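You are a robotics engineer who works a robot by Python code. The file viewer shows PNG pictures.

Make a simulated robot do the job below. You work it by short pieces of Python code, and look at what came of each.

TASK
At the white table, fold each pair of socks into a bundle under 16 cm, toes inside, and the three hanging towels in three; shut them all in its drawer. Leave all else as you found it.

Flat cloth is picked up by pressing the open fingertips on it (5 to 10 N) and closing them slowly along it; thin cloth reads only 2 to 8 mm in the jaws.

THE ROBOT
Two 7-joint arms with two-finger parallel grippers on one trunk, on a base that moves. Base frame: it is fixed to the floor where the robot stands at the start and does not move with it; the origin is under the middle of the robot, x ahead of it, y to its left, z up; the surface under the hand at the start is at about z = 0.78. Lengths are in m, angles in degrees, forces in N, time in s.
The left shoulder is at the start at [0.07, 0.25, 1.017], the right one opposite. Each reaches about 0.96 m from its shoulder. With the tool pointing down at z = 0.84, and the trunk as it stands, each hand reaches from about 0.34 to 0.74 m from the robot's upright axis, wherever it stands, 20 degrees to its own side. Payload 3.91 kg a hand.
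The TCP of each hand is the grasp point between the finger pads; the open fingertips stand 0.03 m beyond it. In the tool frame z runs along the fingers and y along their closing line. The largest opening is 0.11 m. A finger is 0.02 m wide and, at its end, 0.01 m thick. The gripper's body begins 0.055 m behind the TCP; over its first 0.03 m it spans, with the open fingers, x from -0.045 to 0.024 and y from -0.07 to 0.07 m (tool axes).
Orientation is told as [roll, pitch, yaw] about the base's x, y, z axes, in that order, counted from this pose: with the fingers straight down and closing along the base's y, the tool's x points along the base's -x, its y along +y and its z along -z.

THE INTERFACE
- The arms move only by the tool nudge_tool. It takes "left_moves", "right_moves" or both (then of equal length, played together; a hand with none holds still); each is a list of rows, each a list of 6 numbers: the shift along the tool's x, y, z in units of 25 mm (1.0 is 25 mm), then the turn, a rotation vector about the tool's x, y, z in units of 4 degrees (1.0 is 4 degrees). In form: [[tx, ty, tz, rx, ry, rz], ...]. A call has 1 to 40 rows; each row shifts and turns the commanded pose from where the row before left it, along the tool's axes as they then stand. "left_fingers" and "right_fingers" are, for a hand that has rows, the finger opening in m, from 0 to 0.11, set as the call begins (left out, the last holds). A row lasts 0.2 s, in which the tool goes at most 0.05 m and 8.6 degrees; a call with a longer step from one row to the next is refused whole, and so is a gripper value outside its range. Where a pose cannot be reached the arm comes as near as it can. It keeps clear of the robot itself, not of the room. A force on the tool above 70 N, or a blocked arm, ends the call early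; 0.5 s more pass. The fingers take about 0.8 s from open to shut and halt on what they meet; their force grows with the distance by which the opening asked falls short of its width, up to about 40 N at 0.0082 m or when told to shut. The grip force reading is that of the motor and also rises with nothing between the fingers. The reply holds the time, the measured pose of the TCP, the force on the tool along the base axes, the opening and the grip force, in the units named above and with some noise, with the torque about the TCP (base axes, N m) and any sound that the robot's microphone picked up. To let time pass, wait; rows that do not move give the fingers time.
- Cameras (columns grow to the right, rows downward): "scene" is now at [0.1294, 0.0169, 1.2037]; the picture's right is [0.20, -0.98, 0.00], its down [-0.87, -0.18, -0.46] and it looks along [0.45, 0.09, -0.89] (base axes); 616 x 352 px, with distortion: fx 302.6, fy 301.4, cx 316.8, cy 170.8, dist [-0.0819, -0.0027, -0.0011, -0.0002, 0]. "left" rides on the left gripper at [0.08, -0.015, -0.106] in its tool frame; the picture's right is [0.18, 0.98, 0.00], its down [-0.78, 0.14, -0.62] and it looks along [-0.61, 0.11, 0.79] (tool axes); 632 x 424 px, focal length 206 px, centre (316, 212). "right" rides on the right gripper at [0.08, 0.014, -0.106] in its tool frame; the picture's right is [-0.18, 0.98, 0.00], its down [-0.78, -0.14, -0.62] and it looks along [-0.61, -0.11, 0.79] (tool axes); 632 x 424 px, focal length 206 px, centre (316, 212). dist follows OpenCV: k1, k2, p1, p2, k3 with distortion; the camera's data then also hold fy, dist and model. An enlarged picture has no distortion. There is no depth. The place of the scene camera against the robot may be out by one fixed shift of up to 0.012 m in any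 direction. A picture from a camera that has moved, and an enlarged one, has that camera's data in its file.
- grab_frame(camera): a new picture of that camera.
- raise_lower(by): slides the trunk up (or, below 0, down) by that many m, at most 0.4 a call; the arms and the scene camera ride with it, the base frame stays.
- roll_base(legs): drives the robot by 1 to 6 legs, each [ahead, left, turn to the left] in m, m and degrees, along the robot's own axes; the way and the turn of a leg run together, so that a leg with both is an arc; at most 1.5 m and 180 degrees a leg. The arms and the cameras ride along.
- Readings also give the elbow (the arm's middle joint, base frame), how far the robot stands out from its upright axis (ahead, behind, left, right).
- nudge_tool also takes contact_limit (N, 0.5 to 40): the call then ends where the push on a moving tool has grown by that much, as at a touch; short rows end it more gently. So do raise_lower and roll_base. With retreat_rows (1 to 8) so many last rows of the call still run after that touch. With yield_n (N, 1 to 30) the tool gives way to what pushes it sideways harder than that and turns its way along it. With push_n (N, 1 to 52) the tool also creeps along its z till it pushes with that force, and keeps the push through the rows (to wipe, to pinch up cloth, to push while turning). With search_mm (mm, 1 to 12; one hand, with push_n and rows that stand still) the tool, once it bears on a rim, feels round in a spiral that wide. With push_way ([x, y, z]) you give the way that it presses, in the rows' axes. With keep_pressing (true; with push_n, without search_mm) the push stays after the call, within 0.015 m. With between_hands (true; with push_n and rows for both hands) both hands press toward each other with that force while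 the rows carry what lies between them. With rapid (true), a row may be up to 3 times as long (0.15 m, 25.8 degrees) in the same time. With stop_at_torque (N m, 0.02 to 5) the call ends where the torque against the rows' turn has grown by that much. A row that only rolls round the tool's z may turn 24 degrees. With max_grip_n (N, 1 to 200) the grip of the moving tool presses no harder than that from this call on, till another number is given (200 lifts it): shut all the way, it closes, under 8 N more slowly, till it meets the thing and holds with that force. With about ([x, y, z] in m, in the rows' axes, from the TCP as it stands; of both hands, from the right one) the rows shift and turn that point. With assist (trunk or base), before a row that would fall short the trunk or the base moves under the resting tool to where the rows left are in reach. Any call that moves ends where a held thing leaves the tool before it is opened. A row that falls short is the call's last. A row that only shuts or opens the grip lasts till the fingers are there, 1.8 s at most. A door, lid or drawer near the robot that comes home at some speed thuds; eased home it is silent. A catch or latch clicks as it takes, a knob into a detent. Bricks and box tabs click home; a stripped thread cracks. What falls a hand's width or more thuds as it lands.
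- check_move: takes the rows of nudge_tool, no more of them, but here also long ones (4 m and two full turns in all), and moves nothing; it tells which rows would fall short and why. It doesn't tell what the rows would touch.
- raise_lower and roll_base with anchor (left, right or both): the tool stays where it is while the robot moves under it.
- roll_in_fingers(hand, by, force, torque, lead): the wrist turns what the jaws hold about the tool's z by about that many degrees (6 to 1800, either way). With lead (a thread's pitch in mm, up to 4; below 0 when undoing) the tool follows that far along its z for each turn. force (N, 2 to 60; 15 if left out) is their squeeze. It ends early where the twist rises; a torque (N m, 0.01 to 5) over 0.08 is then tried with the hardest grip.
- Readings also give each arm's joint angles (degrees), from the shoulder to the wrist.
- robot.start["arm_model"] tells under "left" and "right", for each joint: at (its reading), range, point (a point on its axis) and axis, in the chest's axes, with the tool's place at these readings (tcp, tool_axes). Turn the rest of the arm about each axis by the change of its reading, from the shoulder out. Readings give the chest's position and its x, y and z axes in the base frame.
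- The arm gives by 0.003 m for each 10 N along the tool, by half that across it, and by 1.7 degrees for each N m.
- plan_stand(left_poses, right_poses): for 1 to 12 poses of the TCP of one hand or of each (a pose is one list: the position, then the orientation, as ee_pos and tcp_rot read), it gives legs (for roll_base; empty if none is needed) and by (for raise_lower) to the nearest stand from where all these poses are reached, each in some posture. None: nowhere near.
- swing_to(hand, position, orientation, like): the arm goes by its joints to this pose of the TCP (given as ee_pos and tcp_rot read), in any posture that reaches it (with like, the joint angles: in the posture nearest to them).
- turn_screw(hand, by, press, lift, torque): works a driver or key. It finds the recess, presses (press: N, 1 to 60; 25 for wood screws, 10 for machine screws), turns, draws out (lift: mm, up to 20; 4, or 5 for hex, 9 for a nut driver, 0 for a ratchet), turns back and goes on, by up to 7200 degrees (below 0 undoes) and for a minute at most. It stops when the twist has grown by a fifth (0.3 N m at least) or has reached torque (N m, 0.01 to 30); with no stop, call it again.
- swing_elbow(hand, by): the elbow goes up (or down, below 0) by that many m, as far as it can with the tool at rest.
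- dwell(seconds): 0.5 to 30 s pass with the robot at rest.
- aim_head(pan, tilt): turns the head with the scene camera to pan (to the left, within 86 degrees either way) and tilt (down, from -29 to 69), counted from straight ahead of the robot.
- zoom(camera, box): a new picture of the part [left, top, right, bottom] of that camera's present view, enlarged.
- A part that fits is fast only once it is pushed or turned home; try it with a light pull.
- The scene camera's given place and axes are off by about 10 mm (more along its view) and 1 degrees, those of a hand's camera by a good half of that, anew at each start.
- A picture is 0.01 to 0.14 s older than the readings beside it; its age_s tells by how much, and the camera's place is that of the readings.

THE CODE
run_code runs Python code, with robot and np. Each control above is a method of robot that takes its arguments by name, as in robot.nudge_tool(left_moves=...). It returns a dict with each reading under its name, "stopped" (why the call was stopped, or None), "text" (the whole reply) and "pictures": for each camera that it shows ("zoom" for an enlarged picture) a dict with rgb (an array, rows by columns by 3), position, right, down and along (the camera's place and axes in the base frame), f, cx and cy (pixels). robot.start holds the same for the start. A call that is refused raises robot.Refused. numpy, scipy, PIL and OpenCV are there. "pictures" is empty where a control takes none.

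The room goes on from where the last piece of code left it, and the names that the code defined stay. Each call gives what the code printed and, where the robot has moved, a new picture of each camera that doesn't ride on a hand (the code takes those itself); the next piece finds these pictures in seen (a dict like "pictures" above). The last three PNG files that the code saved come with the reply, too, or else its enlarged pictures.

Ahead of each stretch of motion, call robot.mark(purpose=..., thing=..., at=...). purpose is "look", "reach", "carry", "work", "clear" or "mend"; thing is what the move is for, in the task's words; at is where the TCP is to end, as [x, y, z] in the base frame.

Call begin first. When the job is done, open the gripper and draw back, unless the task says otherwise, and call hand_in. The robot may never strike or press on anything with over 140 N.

Request:
begin()

```text
The code runs in /workdir/runs/start0.
clock: 0.0
left_ee_pos: [0.528, 0.4619, 0.8764]
left_tcp_rot: [-0.5, 0.2, 0.1]
left_ft_force: [0.0, 0.0, 0.0]
left_ft_torque: [0.0, 0.0, 0.0]
left_width: 0.11
left_grip_force: 0.0
left_joint angles: [89.7, 74.2, -81.8, 104.4, 92.2, -97.5, 30.4]
left_elbow: [0.198, 0.6301, 1.0189]
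right_ee_pos: [0.5619, -0.1291, 0.9189]
right_tcp_rot: [0.3, 0.1, 0.0]
right_ft_force: [0.0, 0.0, 0.0]
right_ft_torque: [0.0, 0.0, 0.0]
right_width: 0.11
right_grip_force: 0.0
right_joint angles: [95.6, 35.2, -83.1, 103.0, 96.9, -98.4, 68.6]
right_elbow: [0.4061, -0.4642, 1.052]
trunk travel left (down, up): [-0.452, 0.488]
robot x, y, heading: [-0.0057, -0.0023, -0.0]
stands out: [0.61, 0.29, 0.7, 0.53]
chest position: [0.0037, 0.001, 1.0162]
chest axes: [[1.0, 0.0, -0.0037], [0.0, 1.0, -0.001], [0.0037, 0.001, 1.0]]
head pan, tilt: [11.8, 62.3]
at 0 s; pictures: scene
```

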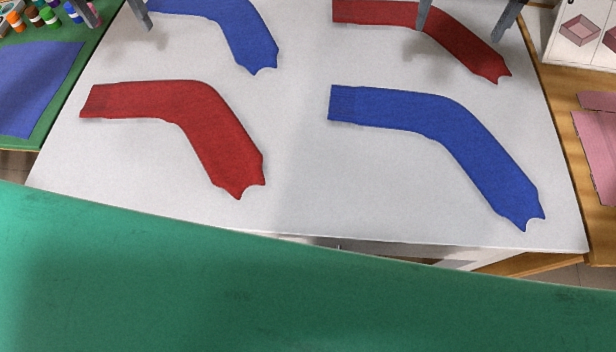

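```python
import numpy as np, cv2
from PIL import Image
print(robot.start.keys())
print(robot.start['text'])
print(robot.start['arm_model'])
def save(p,name,scale=1):
    im=p['rgb'] if isinstance(p,dict) else p
    im=np.asarray(im).astype(np.uint8)
    if scale!=1: im=cv2.resize(im,None,fx=scale,fy=scale,interpolation=cv2.INTER_CUBIC)
    Image.fromarray(im).save(name)
for c in ['scene','left','right']:
    r=robot.grab_frame(camera=c)
    p=r['pictures'][c]
    print(c,{k:v for k,v in p.items() if k!='rgb'})
    save(p,c+'.png',2)
```

```text
dict_keys(['stopped', 'text', 'clock', 'left_ee_pos', 'left_tcp_rot', 'left_ft_force', 'left_ft_torque', 'left_width', 'left_grip_force', 'left_joint angles', 'left_elbow', 'right_ee_pos', 'right_tcp_rot', 'right_ft_force', 'right_ft_torque', 'right_width', 'right_grip_force', 'right_joint angles', 'right_elbow', 'trunk travel left (down, up)', 'robot x, y, heading', 'stands out', 'chest position', 'chest axes', 'head pan, tilt', 'pictures', 'arm_model'])
clock: 0.0
left_ee_pos: [0.528, 0.4619, 0.8764]
left_tcp_rot: [-0.5, 0.2, 0.1]
left_ft_force: [0.0, 0.0, 0.0]
left_ft_torque: [0.0, 0.0, 0.0]
left_width: 0.11
left_grip_force: 0.0
left_joint angles: [89.7, 74.2, -81.8, 104.4, 92.2, -97.5, 30.4]
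left_elbow: [0.198, 0.6301, 1.0189]
right_ee_pos: [0.5619, -0.1291, 0.9189]
right_tcp_rot: [0.3, 0.1, 0.0]
right_ft_force: [0.0, 0.0, 0.0]
right_ft_torque: [0.0, 0.0, 0.0]
right_width: 0.11
right_grip_force: 0.0
right_joint angles: [95.6, 35.2, -83.1, 103.0, 96.9, -98.4, 68.6]
right_elbow: [0.4061, -0.4642, 1.052]
trunk travel left (down, up): [-0.452, 0.488]
robot x, y, heading: [-0.0057, -0.0023, -0.0]
stands out: [0.61, 0.29, 0.7, 0.53]
chest position: [0.0037, 0.001, 1.0162]
chest axes: [[1.0, 0.0, -0.0037], [0.0, 1.0, -0.001], [0.0037, 0.001, 1.0]]
head pan, tilt: [11.8, 62.3]
{'left': {'at': [89.72, 74.24, -81.78, 104.36, 92.22, -97.46, 30.41], 'range': [[-66.0, 170.0], [-23.0, 147.0], [-147.0, 147.0], [2.0, 144.0], [-164.0, 164.0], [-115.0, 115.0], [-172.0, 172.0]], 'point': [[0.0663, 0.1733, 0.0008], [0.0663, 0.2489, 0.0008], [0.0988, 0.3644, 0.0009], [0.1939, 0.6285, 0.0039], [0.3052, 0.5867, 0.0209], [0.5205, 0.4611, 0.0553], [0.5207, 0.4608, 0.0003]], 'axis': [[0.0, -1.0, -0.001], [0.0012, -0.001, 1.0], [-0.2716, -0.9624, -0.0007], [0.1363, -0.0378, -0.9899], [-0.8555, 0.4993, -0.1369], [-0.5044, -0.8635, 0.0026], [-0.0048, 0.0058, 1.0]], 'slides': [False, False, False, False, False, False, False], 'tcp': [0.5214, 0.46, -0.1347], 'tool_axes': [[-1.0, -0.0021, -0.0047], [-0.0021, 1.0, -0.0058], [0.0048, -0.0058, -1.0]]}, 'right': {'at': [95.61, 35.2, -83.08, 103.03, 96.86, -98.41, 68.61], 'range': [[-66.0, 170.0], [-23.0, 147.0], [-147.0, 147.0], [2.0, 144.0], [-164.0, 164.0], [-115.0, 115.0], [-172.0, 172.0]], 'point': [[0.0663, -0.1755, 0.0004], [0.0663, -0.2511, 0.0003], [0.1638, -0.3202, 0.0102], [0.4026, -0.4654, 0.0368], [0.4635, -0.3641, 0.0576], [0.5539, -0.1326, 0.0968], [0.5542, -0.1321, 0.0418]], 'axis': [[0.0, -1.0, -0.001], [0.1014, 0.001, -0.9948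], [0.813, -0.5765, 0.0822], [-0.1698, -0.0995, 0.9804], [0.3594, 0.9201, 0.1556], [0.9313, -0.3642, 0.0025], [0.0058, 0.0079, -1.0]], 'slides': [False, False, False, False, False, False, False], 'tcp': [0.555, -0.1311, -0.0932], 'tool_axes': [[-1.0, -0.0006, -0.0058], [-0.0006, 1.0, 0.0079], [0.0058, 0.0079, -1.0]]}}
scene {'position': array([0.1294, 0.0169, 1.2037]), 'right': array([ 2.045e-01, -9.789e-01,  3.000e-04]), 'down': array([-0.8683, -0.1815, -0.4616]), 'along': array([ 0.4519,  0.0942, -0.8871]), 'f': 302.6, 'cx': 316.8, 'cy': 170.8, 'fy': 301.4, 'dist': array([-0.0819, -0.0027, -0.0011, -0.0002,  0.    ]), 'model': 'radial', 'age_s': 0.053}
left {'position': array([0.448 , 0.4473, 0.9826]), 'right': array([-0.1806,  0.9835, -0.0072]), 'down': array([0.7763, 0.1471, 0.6129]), 'along': array([ 0.6039,  0.1051, -0.7901]), 'f': 205.6, 'cx': 316.0, 'cy': 212.0, 'age_s': 0.034}
right {'position': array([ 0.4824, -0.1144,  1.0254]), 'right': array([0.1774, 0.9841, 0.0059]), 'down': array([ 0.7762, -0.1437,  0.6138]), 'along': array([ 0.6049, -0.1044, -0.7894]), 'f': 205.6, 'cx': 316.0, 'cy': 212.0, 'age_s': 0.034}
at 0 s; pictures: scene.png, left.png, right.png
```

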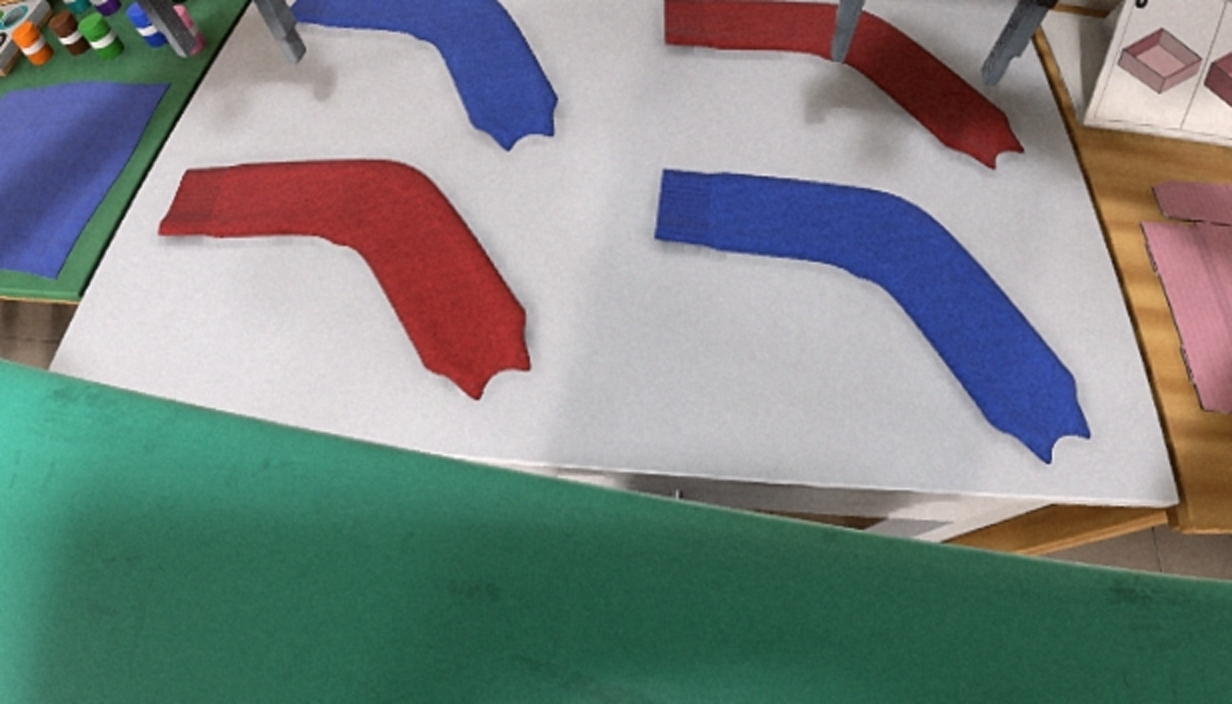

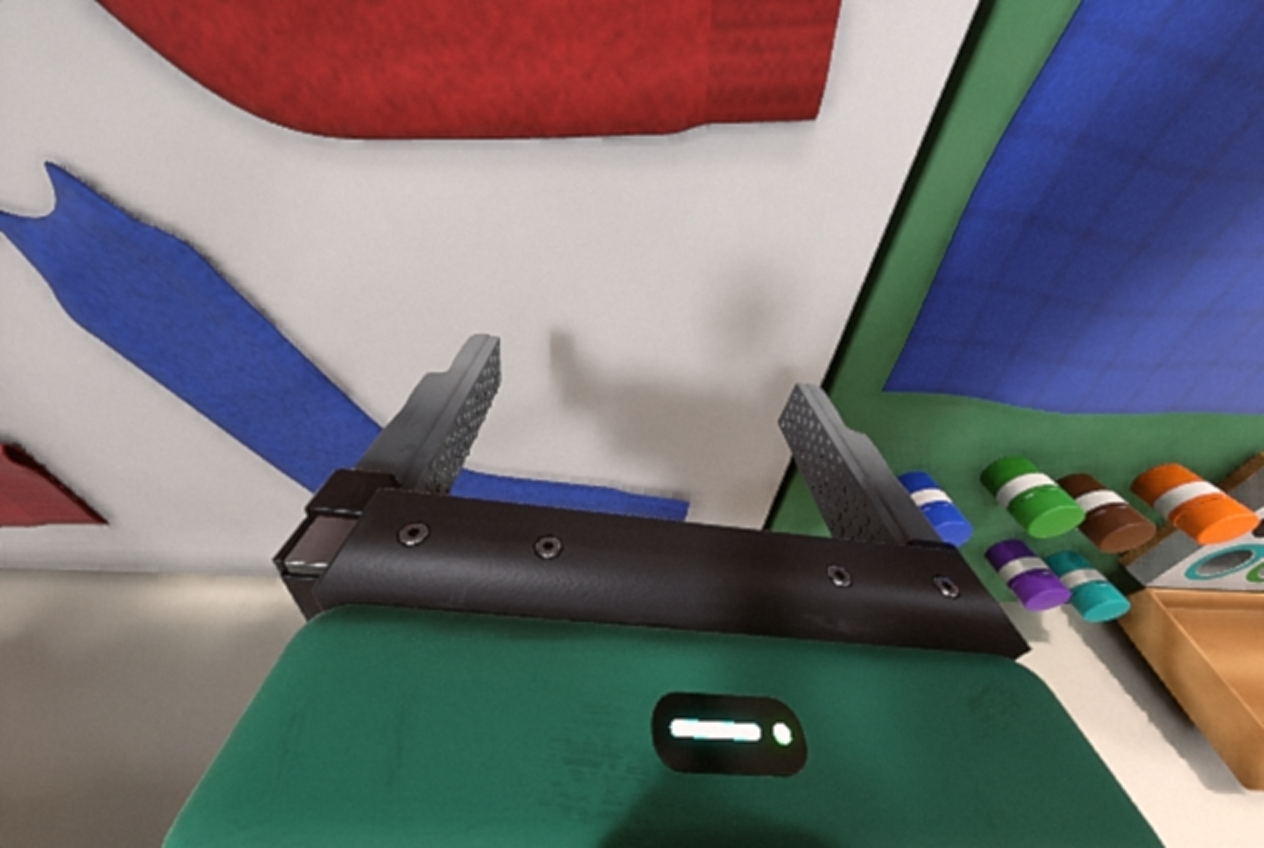

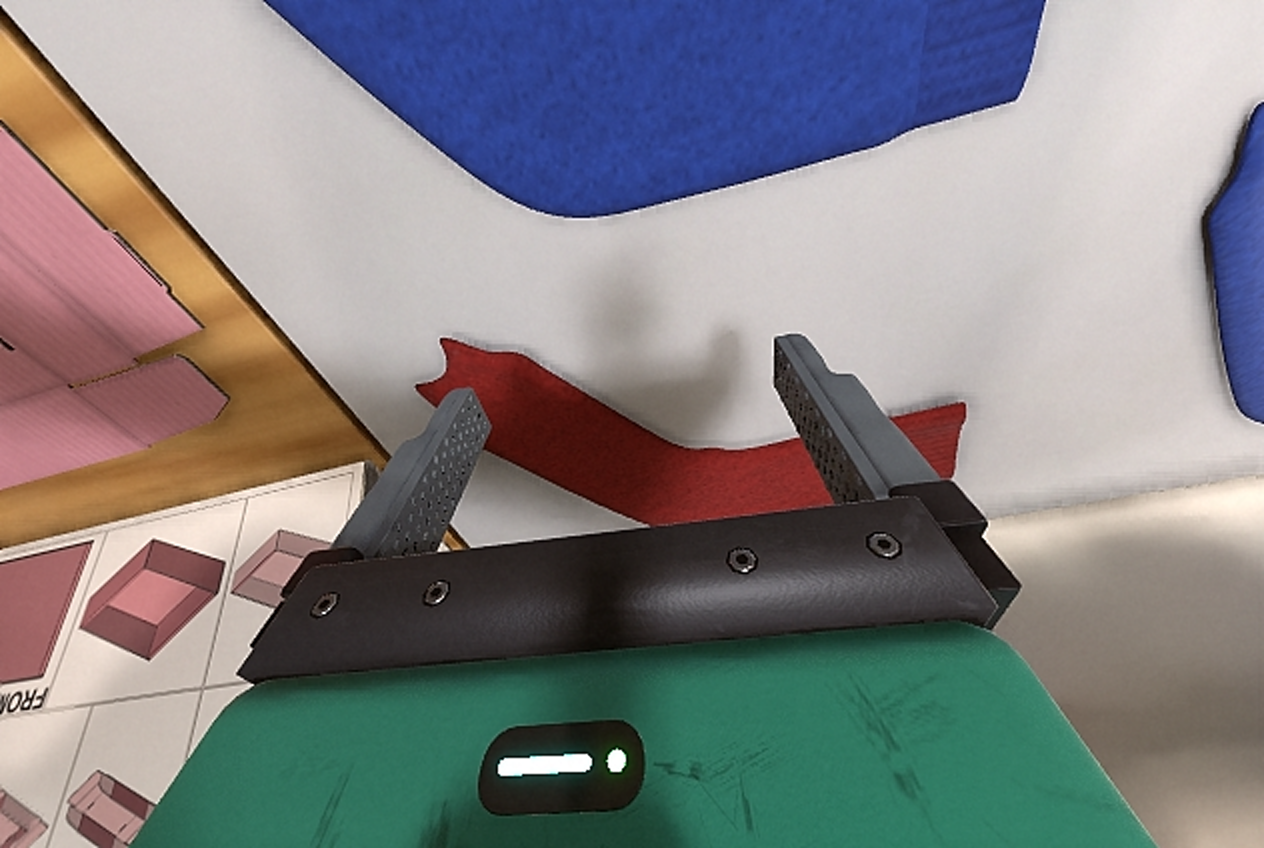

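```python
robot.mark(purpose="look", thing="hanging towels and the drawer", at=[0.528,0.462,0.876])
P0=robot.start['pictures']['scene']
r=robot.aim_head(pan=10,tilt=28)
print(r['text'])
PA=r['pictures'].get('scene') or robot.grab_frame(camera='scene')['pictures']['scene']
save(PA,'a.png',2)
```

```text
clock: 1.4
left_ee_pos: [0.5282, 0.4616, 0.8761]
left_tcp_rot: [-0.5, 0.2, 0.1]
left_ft_force: [-0.1, -0.1, 0.2]
left_ft_torque: [0.01, -0.01, 0.0]
left_width: 0.11
left_grip_force: 0.0
left_joint angles: [89.7, 74.2, -81.8, 104.3, 92.3, -97.4, 30.4]
left_elbow: [0.1981, 0.629, 1.0191]
right_ee_pos: [0.5621, -0.1294, 0.9192]
right_tcp_rot: [0.3, 0.1, 0.0]
right_ft_force: [0.0, 0.0, 0.1]
right_ft_torque: [0.01, -0.01, 0.0]
right_width: 0.11
right_grip_force: 0.0
right_joint angles: [95.6, 35.2, -83.1, 102.9, 96.9, -98.5, 68.6]
right_elbow: [0.4069, -0.464, 1.0519]
trunk travel left (down, up): [-0.452, 0.488]
robot x, y, heading: [-0.0057, -0.0023, -0.0]
stands out: [0.61, 0.29, 0.7, 0.53]
chest position: [0.0037, 0.001, 1.0162]
chest axes: [[1.0, 0.0, -0.0037], [0.0, 1.0, -0.001], [0.0037, 0.001, 1.0]]
head pan, tilt: [10.1, 28.0]
at 1 s; pictures: scene, a.png
```

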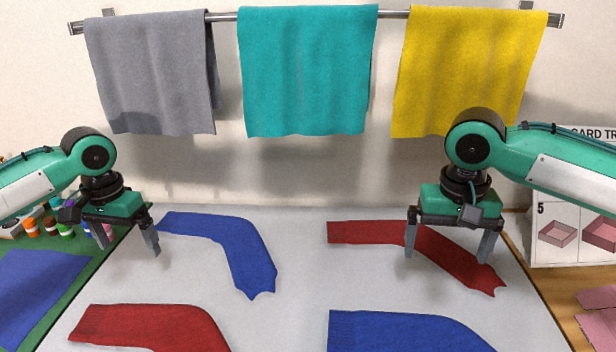

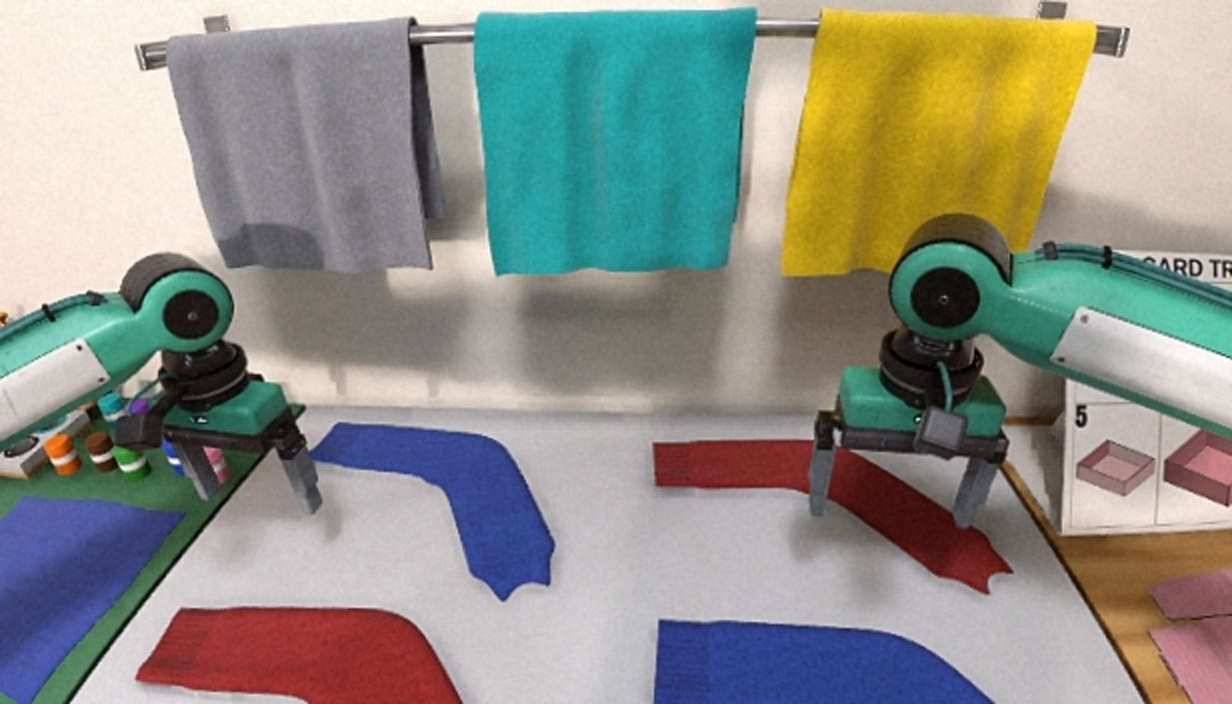

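```python
from scipy.spatial.transform import Rotation as Rot
np.set_printoptions(precision=4,suppress=True,linewidth=150)
def ray(p,u,v):
    fx=p['f']; fy=p.get('fy',fx)
    if 'dist' in p and p['dist'] is not None:
        K=np.array([[fx,0,p['cx']],[0,fy,p['cy']],[0,0,1.]])
        q=cv2.undistortPointsIter(np.array([[[u,v]]],float),K,np.array(p['dist'],float),None,None,(3,100,1e-9))[0,0]
    else: q=np.array([(u-p['cx'])/fx,(v-p['cy'])/fy])
    d=q[0]*np.array(p['right'])+q[1]*np.array(p['down'])+np.array(p['along'])
    return np.array(p['position'],float),d/np.linalg.norm(d)
def onz(p,u,v,z=0.78):
    o,d=ray(p,u,v); return o+d*(z-o[2])/d[2]
def onplane(p,u,v,p0,n):
    o,d=ray(p,u,v); n=np.array(n,float); return o+d*np.dot(np.array(p0)-o,n)/np.dot(d,n)
def proj(p,X):
    X=np.atleast_2d(X)-np.array(p['position'])
    c=np.stack([X@np.array(p['right']),X@np.array(p['down']),X@np.array(p['along'])],1)
    x=c[:,0]/c[:,2]; y=c[:,1]/c[:,2]
    if 'dist' in p and p['dist'] is not None:
        k1,k2,p1,p2,k3=p['dist']; r2=x*x+y*y; s=1+k1*r2+k2*r2**2+k3*r2**3
        x,y=x*s+2*p1*x*y+p2*(r2+2*x*x), y*s+p1*(r2+2*y*y)+2*p2*x*y
    return np.stack([p['f']*x+p['cx'],p.get('fy',p['f'])*y+p['cy']],1)
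def tri(obs):
    A=np.zeros((3,3));b=np.zeros(3)
    for p,u,v in obs:
        o,d=ray(p,u,v); M=np.eye(3)-np.outer(d,d); A+=M;b+=M@o
    X=np.linalg.solve(A,b)
    return X,[np.linalg.norm(np.cross(X-ray(p,u,v)[0],ray(p,u,v)[1])) for p,u,v in obs]
def ortho(p,x0=0.15,x1=0.85,y0=-0.45,y1=0.65,z=0.78,res=0.001,grid=True):
    xs=np.arange(x1,x0,-res); ys=np.arange(y1,y0,-res)
    Y,X=np.meshgrid(ys,xs)
    W=np.stack([X.ravel(),Y.ravel(),np.full(X.size,z)],1)
    uv=proj(p,W)
    bad=((W-np.array(p['position']))@np.array(p['along']))/np.linalg.norm(W-np.array(p['position']),axis=1)<0.45
    uv[bad]=-10
    im=cv2.remap(np.asarray(p['rgb']).astype(np.uint8),uv[:,0].reshape(X.shape).astype(np.float32),uv[:,1].reshape(X.shape).astype(np.float32),cv2.INTER_CUBIC)
    if grid: im=drawgrid(im,x0,x1,y0,y1,res)
    return im
def drawgrid(im,x0,x1,y0,y1,res,step=0.05):
    im=np.ascontiguousarray(im); ov=im.copy()
    for x in np.arange(np.ceil(x0/step)*step,x1+1e-9,step):
        v=int(round((x1-x)/res)); cv2.line(ov,(0,v),(im.shape[1],v),(0,0,0),1)
    for y in np.arange(np.ceil(y0/step)*step,y1+1e-9,step):
        u=int(round((y1-y)/res)); cv2.line(ov,(u,0),(u,im.shape[0]),(0,0,0),1)
    im=cv2.addWeighted(im,0.75,ov,0.25,0)
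    for x in np.arange(np.ceil(x0/step)*step,x1+1e-9,step):
        v=int(round((x1-x)/res)); cv2.putText(im,'%.2f'%x,(2,v-2),0,0.4,(255,0,255),1)
    for y in np.arange(np.ceil(y0/step)*step,y1+1e-9,step):
        u=int(round((y1-y)/res)); cv2.putText(im,'%.2f'%y,(u+1,12),0,0.4,(255,0,255),1)
    return im
PL0=robot.grab_frame(camera='left')['pictures']['left']; PR0=robot.grab_frame(camera='right')['pictures']['right']
a=ortho(P0,grid=False); b=ortho(PA,grid=False)
m=(a.sum(2)>0)[...,None]
save(drawgrid(np.where(m,a,b),0.15,0.85,-0.45,0.65,0.001),'o1.png')
save(ortho(PL0),'o2.png'); save(ortho(PR0),'o3.png')
print(PA['position'])
```

```text
[0.1679 0.0215 1.2627]
at 1 s; pictures: o1.png, o2.png, o3.png
```

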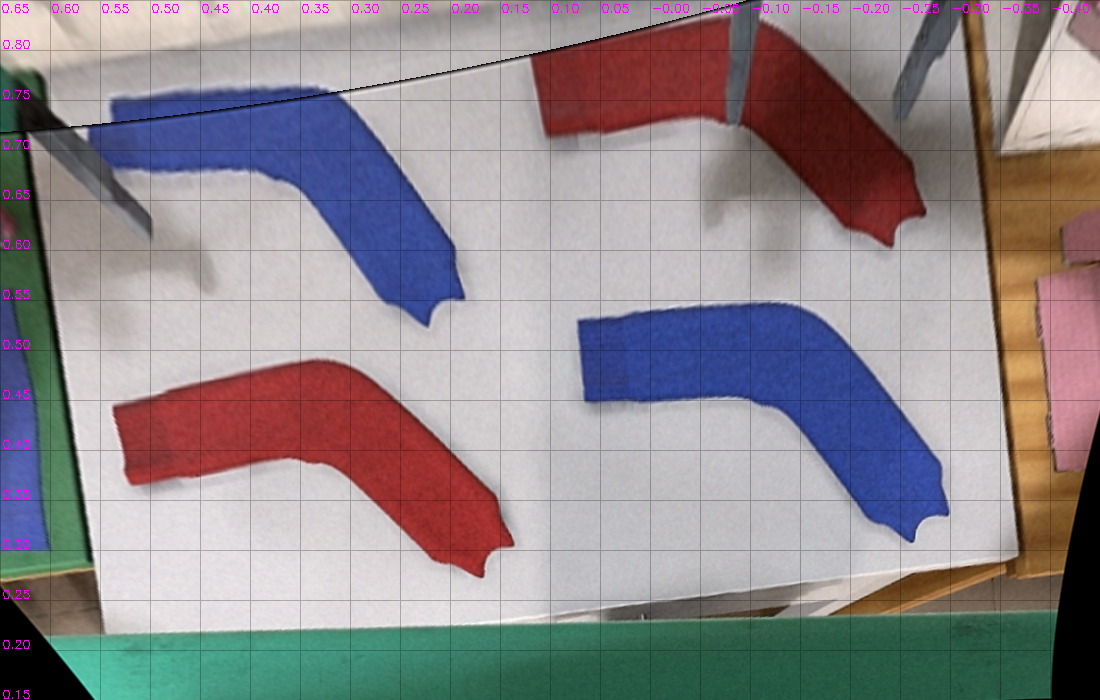

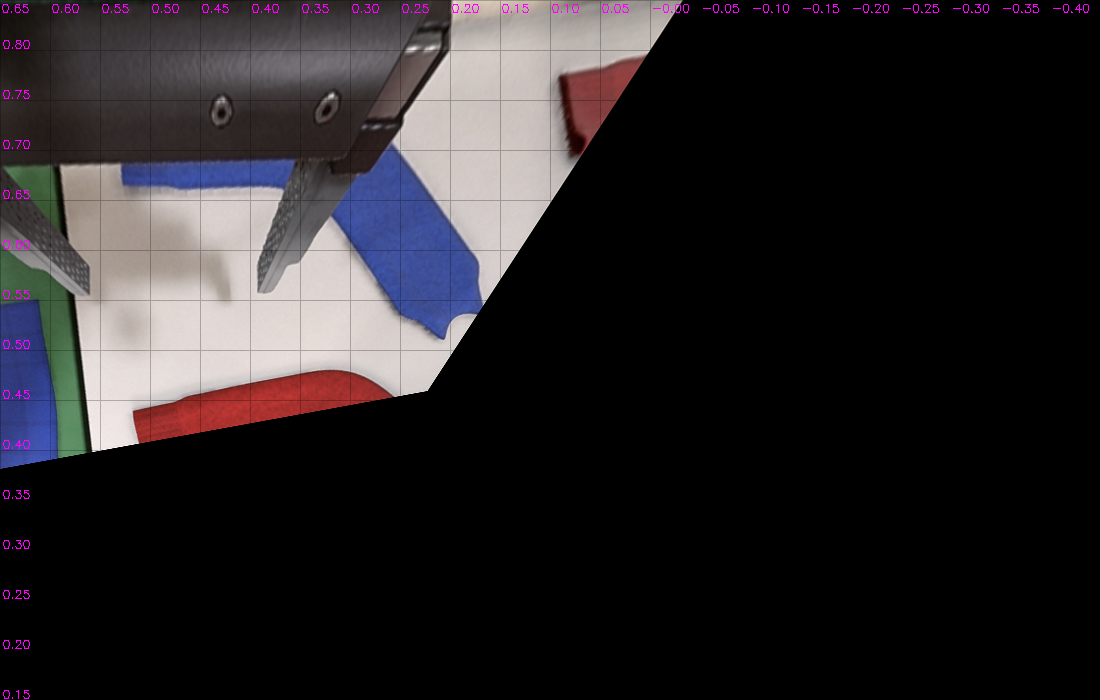

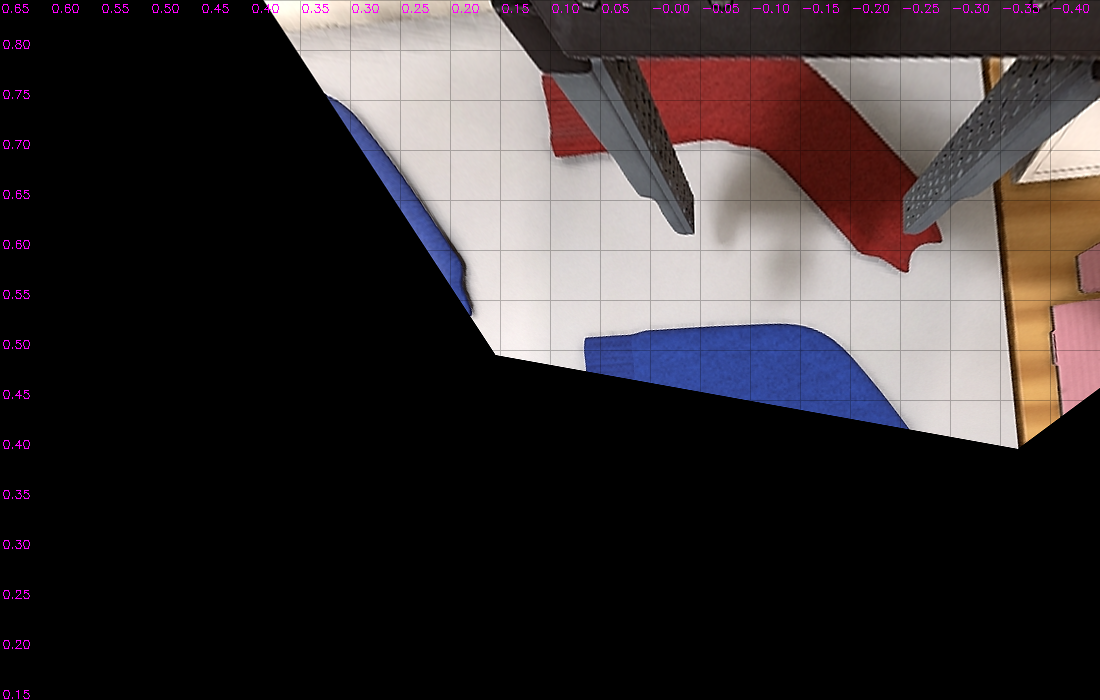

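```python
Z1=robot.zoom(camera='scene',box=[55,0,255,150])['pictures']['zoom']
Z2=robot.zoom(camera='scene',box=[210,0,410,150])['pictures']['zoom']
Z3=robot.zoom(camera='scene',box=[380,0,580,150])['pictures']['zoom']
print(Z1['rgb'].shape,{k:v for k,v in Z1.items() if k!='rgb'})
save(Z1,'z1.png',1.5);save(Z2,'z2.png',1.5);save(Z3,'z3.png',1.5)
```

```text
(353, 616, 3) {'position': array([0.1679, 0.0215, 1.2627]), 'right': array([ 0.1752, -0.9845,  0.0004]), 'down': array([-0.4659, -0.0832, -0.8809]), 'along': array([ 0.8673,  0.1541, -0.4732]), 'f': 619.9, 'cx': 674.3, 'cy': 395.6, 'age_s': 0.056}
at 1 s; pictures: z1.png, z2.png, z3.png
```

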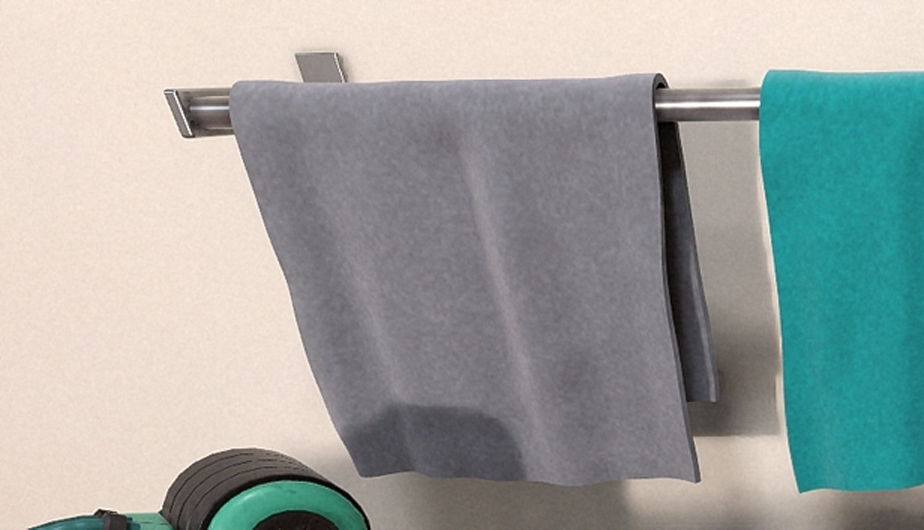

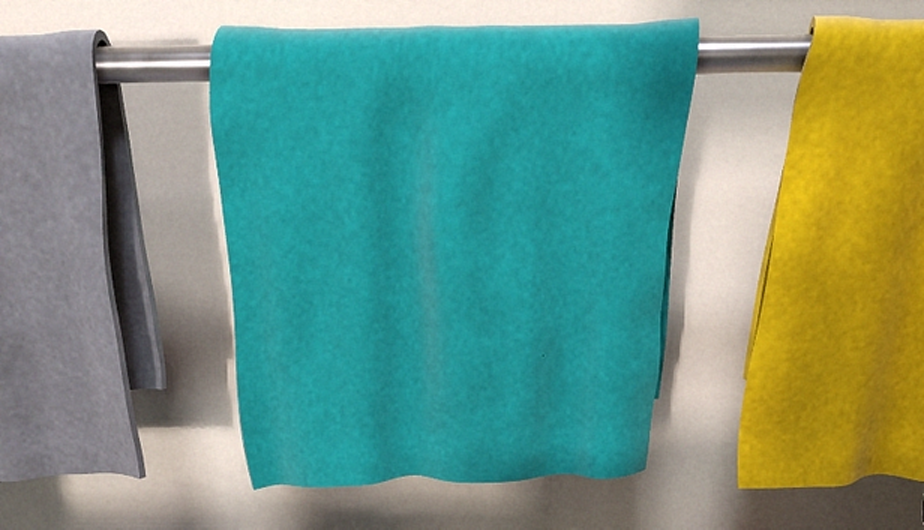

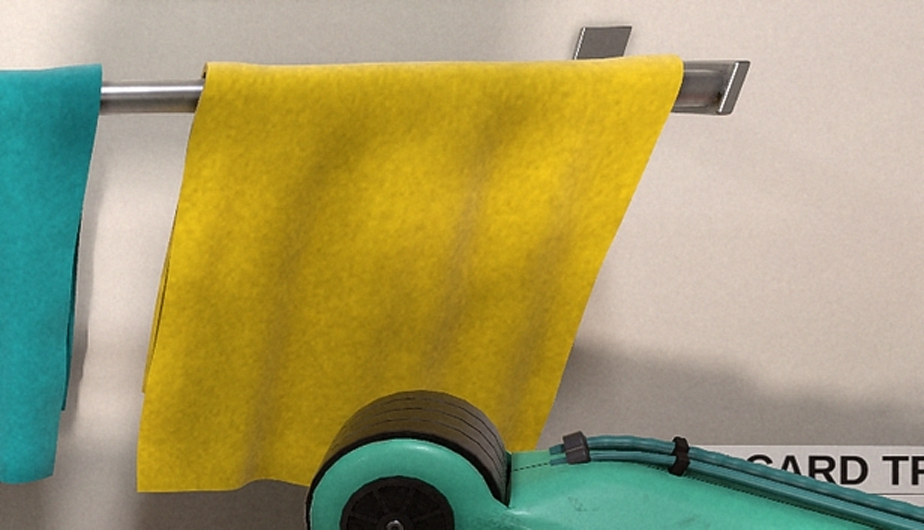

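```python
def savegrid(p,name,scale=2,step=50,box=None):
    im=np.asarray(p['rgb']).astype(np.uint8)
    x0,y0=0,0
    if box is not None:
        x0,y0,x1,y1=box; im=im[y0:y1,x0:x1]
    im=cv2.resize(im,None,fx=scale,fy=scale,interpolation=cv2.INTER_CUBIC)
    ov=im.copy()
    H,W=im.shape[:2]
    for u in range(int(np.ceil(x0/step)*step),x0+int(W/scale),step):
        uu=int(round((u-x0+0.5)*scale-0.5)); cv2.line(ov,(uu,0),(uu,H),(0,0,0),1); cv2.putText(im,str(u),(uu+2,12),0,0.4,(255,0,255),1);cv2.putText(ov,str(u),(uu+2,12),0,0.4,(255,0,255),1)
    for v in range(int(np.ceil(y0/step)*step),y0+int(H/scale),step):
        vv=int(round((v-y0+0.5)*scale-0.5)); cv2.line(ov,(0,vv),(W,vv),(0,0,0),1); cv2.putText(im,str(v),(2,vv-2),0,0.4,(255,0,255),1);cv2.putText(ov,str(v),(2,vv-2),0,0.4,(255,0,255),1)
    Image.fromarray(cv2.addWeighted(im,0.8,ov,0.2,0)).save(name)
ZA=robot.zoom(camera='scene',box=[55,190,300,352])['pictures']['zoom']
ZB=robot.zoom(camera='scene',box=[310,190,560,352])['pictures']['zoom']
save(ZA,'z1.png',2);save(ZB,'z2.png',2)
print(ZA['rgb'].shape,ZB['rgb'].shape)
```

```text
(353, 616, 3) (353, 616, 3)
at 1 s; pictures: z1.png, z2.png
```

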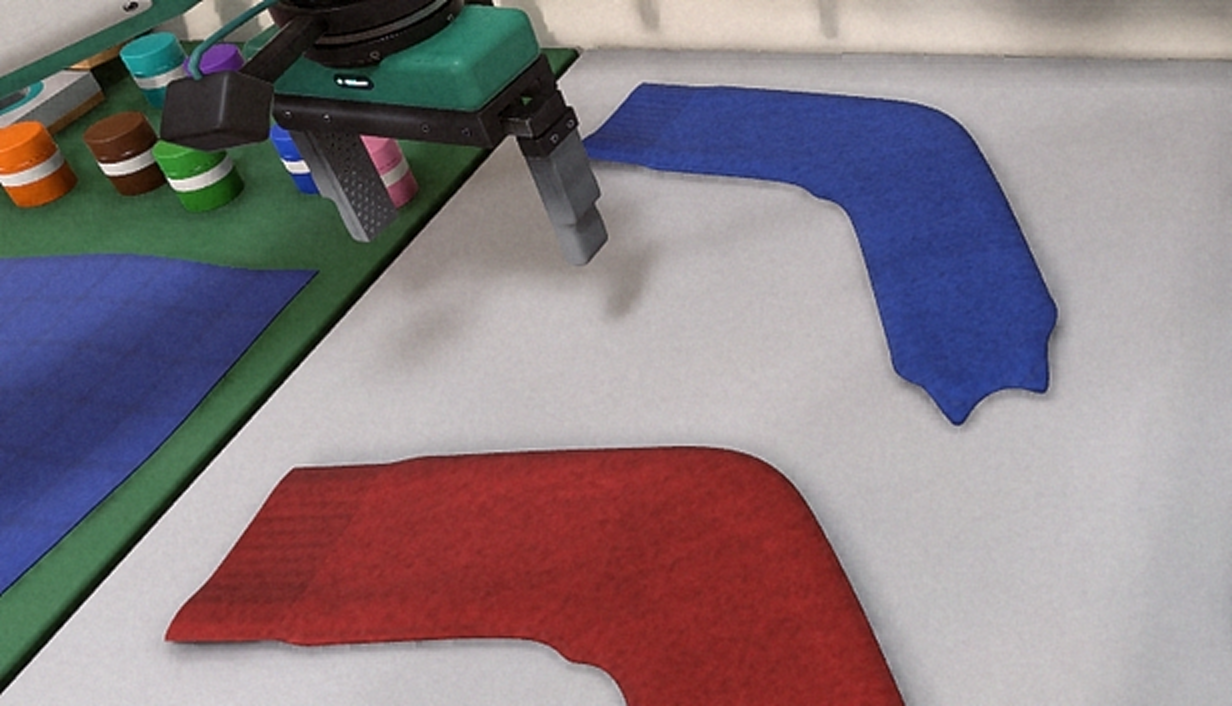

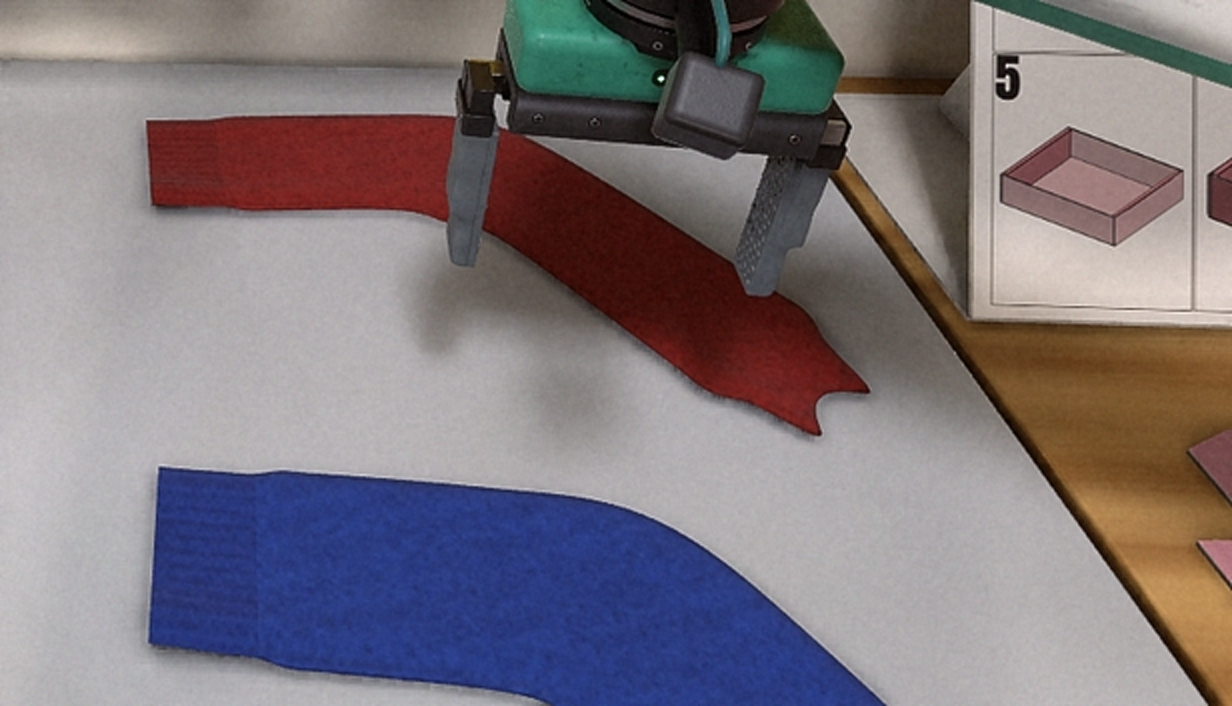

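```python
from scipy.optimize import least_squares
R0=np.diag([-1.,1,-1])
def Rof(rpy): return Rot.from_euler('xyz',rpy,degrees=True).as_matrix()@R0
def rpyof(R): return Rot.from_matrix(R@R0.T).as_euler('xyz',degrees=True)
CAL={'scene':np.zeros(6),'left':np.zeros(6),'right':np.zeros(6),'shift':np.zeros(3)}
def corr(p,cam,cal=None):
    cal=cal or CAL
    e=cal[cam]
    C=np.stack([p['right'],p['down'],p['along']],1).astype(float)
    U,_,Vt=np.linalg.svd(C); C=U@Vt
    q=dict(p)
    q['position']=np.array(p['position'])+C@e[:3]+(cal['shift'] if cam=='scene' else 0)
    C2=C@Rot.from_rotvec(e[3:]).as_matrix()
    q['right'],q['down'],q['along']=C2[:,0],C2[:,1],C2[:,2]
    return q
h=lambda U,V,s=2:((U+0.5)/s-0.5,(V+0.5)/s-0.5)
OBS=[]
def add(p,cam,d,s=2,sig=1.0):
    for k,(U,V) in d.items(): OBS.append((p,cam,k,h(U,V,s),sig))
add(ZA,'scene',dict(bLcf=(642,84),bLt1=(958,425),bLt2=(1046,391),rLcf=(293,468),rLcn=(165,639),cl=(319,270),Lm=(578,264),Lp=(361,241)))
add(ZB,'scene',dict(rRcf=(147,121),rRcn=(153,205),rRt1=(820,435),rRt2=(870,392),bRcf=(159,467),bRcn=(149,642),Rp=(462,265),Rm=(759,295)))
add(P0,'scene',dict(bLt1=(508,151),bLt2=(553,135),rLcf=(187,169),rLcn=(159,234),cl=(170,85),rRcn=(665,44),rRt1=(993,168),rRt2=(1024,152),bRcf=(664,169),bRcn=(655,238),Lm=(296,62),Lp=(189,56),Rp=(838,61),Rm=(990,85)),sig=0.7)
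add(PL0,'left',dict(rLcf=(818,119),bLt1=(47,161),cl=(884,390),rRcf=(108,523),Lm=(486,335),Lp=(807,384)))
add(PR0,'right',dict(bRcf=(1019,99),rRt1=(441,338),rRt2=(415,386),rRcn=(965,402),Rm=(463,389),Rp=(787,335)))
s=robot.start
KNOWN={}
for hn,H in (('left','L'),('right','R')):
    R=Rof(s[hn+'_tcp_rot']); t=np.array(s[hn+'_ee_pos'])
    KNOWN[H+'p']=(H,t+R@[0.01,0.06,0.03]); KNOWN[H+'m']=(H,t+R@[0.01,-0.06,0.03])
names=sorted({o[2] for o in OBS if o[2] not in KNOWN})
X0=[]
for n in names:
    o=[o for o in OBS if o[2]==n][0]; X0.append(onz(o[0],*o[3]))
def unpack(x):
    cal={'scene':x[:6],'left':x[6:12],'right':x[12:18],'shift':x[18:21]}
    return cal,x[21],{'L':x[22:25],'R':x[25:28]},x[28:].reshape(-1,3)
def res(x):
    cal,zt,ae,X=unpack(x); r=[]
    for p,cam,k,uv,sig in OBS:
        q=corr(p,cam,cal)
        if cam!='scene': q['position']=q['position']+ae[cam[0].upper()]
        W=KNOWN[k][1]+ae[KNOWN[k][0]] if k in KNOWN else X[names.index(k)]
        r+=list((proj(q,W)[0]-uv)/(sig*(1.5 if k in KNOWN else 1)))
    r+=list(cal['scene'][:3]/[.006,.006,.01])+list(cal['scene'][3:]/np.radians(.7))+list(cal['shift']/.006)
    for c in('left','right'): r+=list(cal[c][:3]/.004)+list(cal[c][3:]/np.radians(.45))
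    r+=list(ae['L']/.002)+list(ae['R']/.002)+[(zt-0.785)/0.01]
    r+=[(X[i,2]-zt)/(0.02 if n=='cl' else 0.002) for i,n in enumerate(names)]
    return np.array(r)
x0=np.concatenate([np.zeros(21),[0.785],np.zeros(6),np.ravel(X0)])
sol=least_squares(res,x0,x_scale=0.01,loss='soft_l1')
cal,zt,ae,X=unpack(sol.x)
print(cal,zt,ae); print(dict(zip(names,X)))
rr=res(sol.x)
for i,o in enumerate(OBS): print(o[1],o[2],rr[2*i:2*i+2].round(1),end='; ')
CAL={k:v.copy() for k,v in cal.items()}
```

```text
{'scene': array([-0.0003,  0.0003,  0.0074, -0.014 ,  0.0092,  0.0249]), 'left': array([-0.0047, -0.0026, -0.001 ,  0.0063,  0.0003,  0.0113]), 'right': array([ 0.0028, -0.0054,  0.0027,  0.0047, -0.0019,  0.0017]), 'shift': array([-0.0078, -0.0008,  0.0018])} 0.7846594285554378 {'L': array([ 0.0013, -0.0012,  0.0023]), 'R': array([-0.0006,  0.0014, -0.0032])}
{'bLcf': array([0.7383, 0.5233, 0.7847]), 'bLt1': array([0.5054, 0.206 , 0.7837]), 'bLt2': array([0.5298, 0.1687, 0.7848]), 'bRcf': array([0.5077, 0.0608, 0.7842]), 'bRcn': array([0.4288, 0.0556, 0.7847]), 'cl': array([0.549 , 0.6045, 0.7845]), 'rLcf': array([0.4378, 0.5125, 0.7837]), 'rLcn': array([0.36  , 0.4967, 0.7849]), 'rRcf': array([0.7554, 0.0981, 0.7855]), 'rRcn': array([0.6777, 0.0855, 0.7859]), 'rRt1': array([ 0.5686, -0.2439,  0.7846]), 'rRt2': array([ 0.5977, -0.277 ,  0.7845])}
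scene bLcf [-0.  0.]; scene bLt1 [ 0.  -0.1]; scene bLt2 [-0.2 -0.2]; scene rLcf [-0.1 -0.4]; scene rLcn [-0.2 -0.3]; scene cl [-0.5  0.8]; scene Lm [-0.6  0.1]; scene Lp [0.8 0.3]; scene rRcf [0.1 0.2]; scene rRcn [-0.6  0. ]; scene rRt1 [-0.2 -0.2]; scene rRt2 [ 0.1 -0.1]; scene bRcf [ 0.2 -0. ]; scene bRcn [ 0.  -0.1]; scene Rp [0.9 0.1]; scene Rm [-0.1  0.3]; scene bLt1 [ 0.1 -0.4]; scene bLt2 [0.2 0.3]; scene rLcf [ 0.7 -0.1]; scene rLcn [0.3 0.4]; scene cl [ 0.6 -0.9]; scene rRcn [0.2 0.3]; scene rRt1 [0.8 0.2]; scene rRt2 [-0.1 -0.1]; scene bRcf [-0.4 -0.5]; scene bRcn [-0.   0.2]; scene Lm [-1.   0.9]; scene Lp [-1.8  0.8]; scene Rp [ 0.3 -0.2]; scene Rm [-0.3 -0. ]; left rLcf [ 0.3 -0.3]; left bLt1 [ 0.  -0.3]; left cl [-0.1  0.3]; left rRcf [ 0.2 -0. ]; left Lm [-0.   0.4]; left Lp [-0.9 -0. ]; right bRcf [-0.2 -0.3]; right rRt1 [ 0.3 -0.2]; right rRt2 [ 0.  -0.2]; right rRcn [-0.4  0.1]; right Rm [-0.1 -0.1]; right Rp [0.5 0.4];
at 1 s; pictures: none, as the robot has not moved
```

```python
ZT=0.78
p0=corr(P0,'scene'); pa=corr(PA,'scene')
a=ortho(p0,x1=0.9,grid=False,z=0.783); b=ortho(pa,x1=0.9,grid=False,z=0.783)
m=cv2.erode((a.sum(2)>0).astype(np.uint8),np.ones((7,7)))[...,None]>0
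save(drawgrid(np.where(m,a,b),0.15,0.9,-0.45,0.65,0.001),'o1.png')
# table edges
fr=[onz(p0,*h(*q)) for q in [(1178,503),(900,490),(600,472),(490,465)]]
print('front',np.array(fr))
le=[onz(p0,*h(*q)) for q in [(52,368),(150,170),(248,8)]]; print('left',np.array(le))
ri=[onz(p0,*h(*q)) for q in [(1178,503),(1110,260),(1035,40)]]; print('right',np.array(ri))
za=corr(ZA,'scene'); zb=corr(ZB,'scene')
print('back',np.array([onz(za,*h(580,49)),onz(za,*h(1200,60)),onz(zb,*h(20,61)),onz(zb,*h(440,68))]))
```

```text
front [[ 0.2706 -0.3647  0.78  ]
 [ 0.2496 -0.1491  0.78  ]
 [ 0.2265  0.061   0.78  ]
 [ 0.2171  0.1388  0.78  ]]
left [[0.2203 0.5319 0.78  ]
 [0.434  0.5595 0.78  ]
 [0.6882 0.5863 0.78  ]]
right [[ 0.2706 -0.3647  0.78  ]
 [ 0.4863 -0.345   0.78  ]
 [ 0.7888 -0.322   0.78  ]]
back [[ 0.7777  0.6006  0.78  ]
 [ 0.8251  0.1382  0.78  ]
 [ 0.8174  0.1976  0.78  ]
 [ 0.8481 -0.0963  0.78  ]]
at 1 s; pictures: o1.png
```

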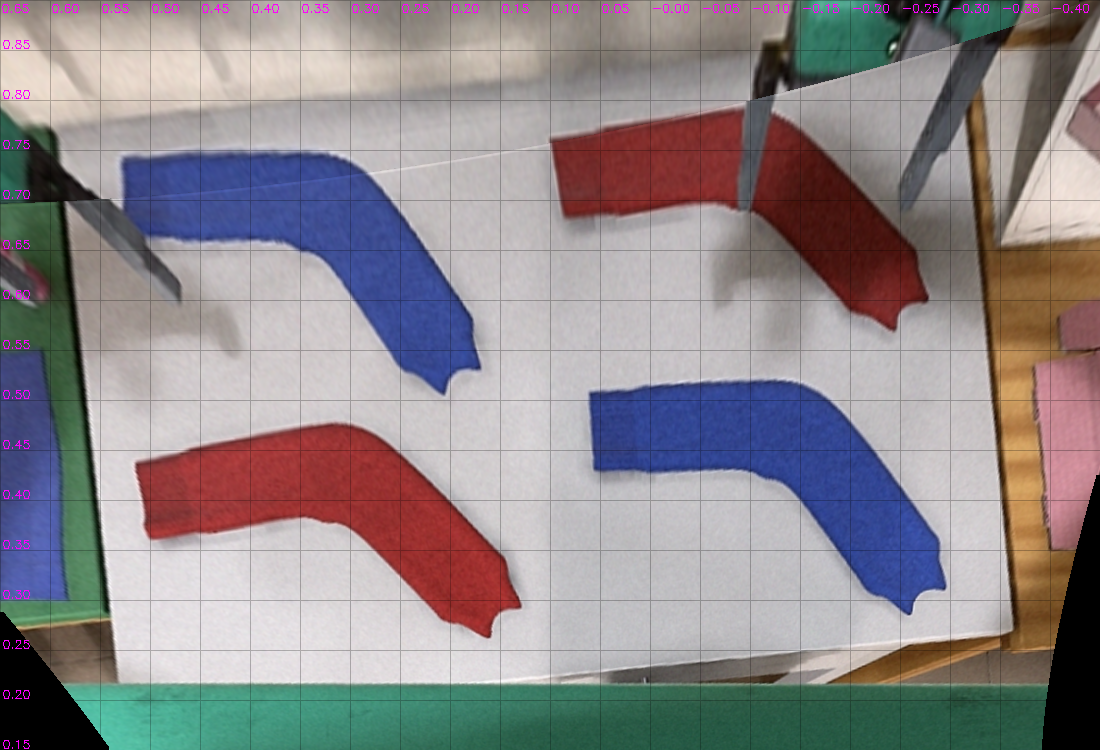

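```python
TH=np.radians(6.0); Uv=np.array([np.cos(TH),np.sin(TH),0]); Wv=np.array([-np.sin(TH),np.cos(TH),0]); Zv=np.array([0,0,1.])
TO=np.array([0.2706,-0.3647,0])+0.45*Wv
def T2B(u,w,z): return TO+u*Uv+w*Wv+z*Zv
def B2T(X): X=np.array(X)-TO; return np.array([X@Uv,X@Wv,X@Zv]).T
z1,z2,z3=[corr(z,'scene') for z in (Z1,Z2,Z3)]
def onu(p,U,V,u,s=1.5): return B2T(onplane(p,*h(U,V,s),T2B(u,0,0),Uv))
print('plates',onu(z1,296,53,0.60),onu(z1,338,53,0.60),onu(z3,582,28,0.60),onu(z3,631,27,0.60))
for u in (0.40,0.44,0.46,0.48,0.50,0.52):
    print(u,'bracket ends',onu(z1,170,90,u),onu(z1,188,137,u),onu(z3,744,62,u),onu(z3,726,114,u))
for u in (0.44,0.48):
    print('u',u)
    print('grey',onu(z1,232,85,u),onu(z1,657,75,u),onu(z1,358,476,u),onu(z1,697,482,u),onu(z1,717,401,u+0.03))
    print('teal',onu(z2,213,28,u),onu(z2,698,19,u),onu(z2,254,489,u),onu(z2,645,469,u),onu(z2,659,398,u+.03))
    print('yel',onu(z3,205,63,u),onu(z3,682,58,u),onu(z3,138,491,u),onu(z3,144,392,u+.03))
    print('rail',onu(z2,150,48,u),onu(z2,150,82,u))
```

```text
plates [0.6    0.4376 1.2821] [0.6    0.4098 1.2816] [ 0.6    -0.4211  1.2801] [ 0.6    -0.4491  1.2801]
0.4 bracket ends [0.4    0.3549 1.2622] [0.4    0.3554 1.2429] [ 0.4    -0.3801  1.2608] [ 0.4    -0.3805  1.2415]
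0.44 bracket ends [0.44   0.3903 1.2623] [0.44   0.3907 1.2413] [ 0.44   -0.4082  1.2608] [ 0.44   -0.4087  1.2399]
0.46 bracket ends [0.46   0.4079 1.2624] [0.46   0.4084 1.2406] [ 0.46   -0.4223  1.2608] [ 0.46   -0.4227  1.239 ]
0.48 bracket ends [0.48   0.4256 1.2624] [0.48   0.4261 1.2398] [ 0.48   -0.4363  1.2608] [ 0.48   -0.4368  1.2382]
0.5 bracket ends [0.5    0.4433 1.2625] [0.5    0.4438 1.239 ] [ 0.5    -0.4504  1.2608] [ 0.5    -0.4509  1.2374]
0.52 bracket ends [0.52   0.461  1.2626] [0.52   0.4615 1.2382] [ 0.52   -0.4645  1.2608] [ 0.52   -0.465   1.2365]
u 0.44
grey [0.44   0.3572 1.2639] [0.44   0.1424 1.2646] [0.44   0.3695 1.0573] [0.44   0.1617 1.0543] [0.47   0.1527 1.0941]
teal [0.44   0.0908 1.2651] [ 0.44   -0.1191  1.2648] [0.44   0.1007 1.0478] [ 0.44   -0.1086  1.0601] [ 0.47   -0.1169  1.0888]
yel [ 0.44   -0.167   1.2647] [ 0.44   -0.3805  1.2629] [ 0.44   -0.1582  1.05  ] [ 0.47   -0.1615  1.0994]
rail [0.44   0.1201 1.2579] [0.44   0.1225 1.2445]
u 0.48
grey [0.48   0.39   1.2642] [0.48   0.1581 1.2649] [0.48   0.4032 1.0412] [0.48   0.1788 1.0378] [0.51   0.1682 1.0816]
teal [0.48   0.1023 1.2654] [ 0.48   -0.1242  1.2651] [0.48   0.1131 1.0309] [ 0.48   -0.1129  1.0441] [ 0.51   -0.1216  1.0759]
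yel [ 0.48  -0.176  1.265] [ 0.48   -0.4064  1.2631] [ 0.48   -0.1664  1.0333] [ 0.51   -0.1695  1.0873]
rail [0.48   0.134  1.2577] [0.48   0.1366 1.2433]
at 1 s; pictures: none, as the robot has not moved
```

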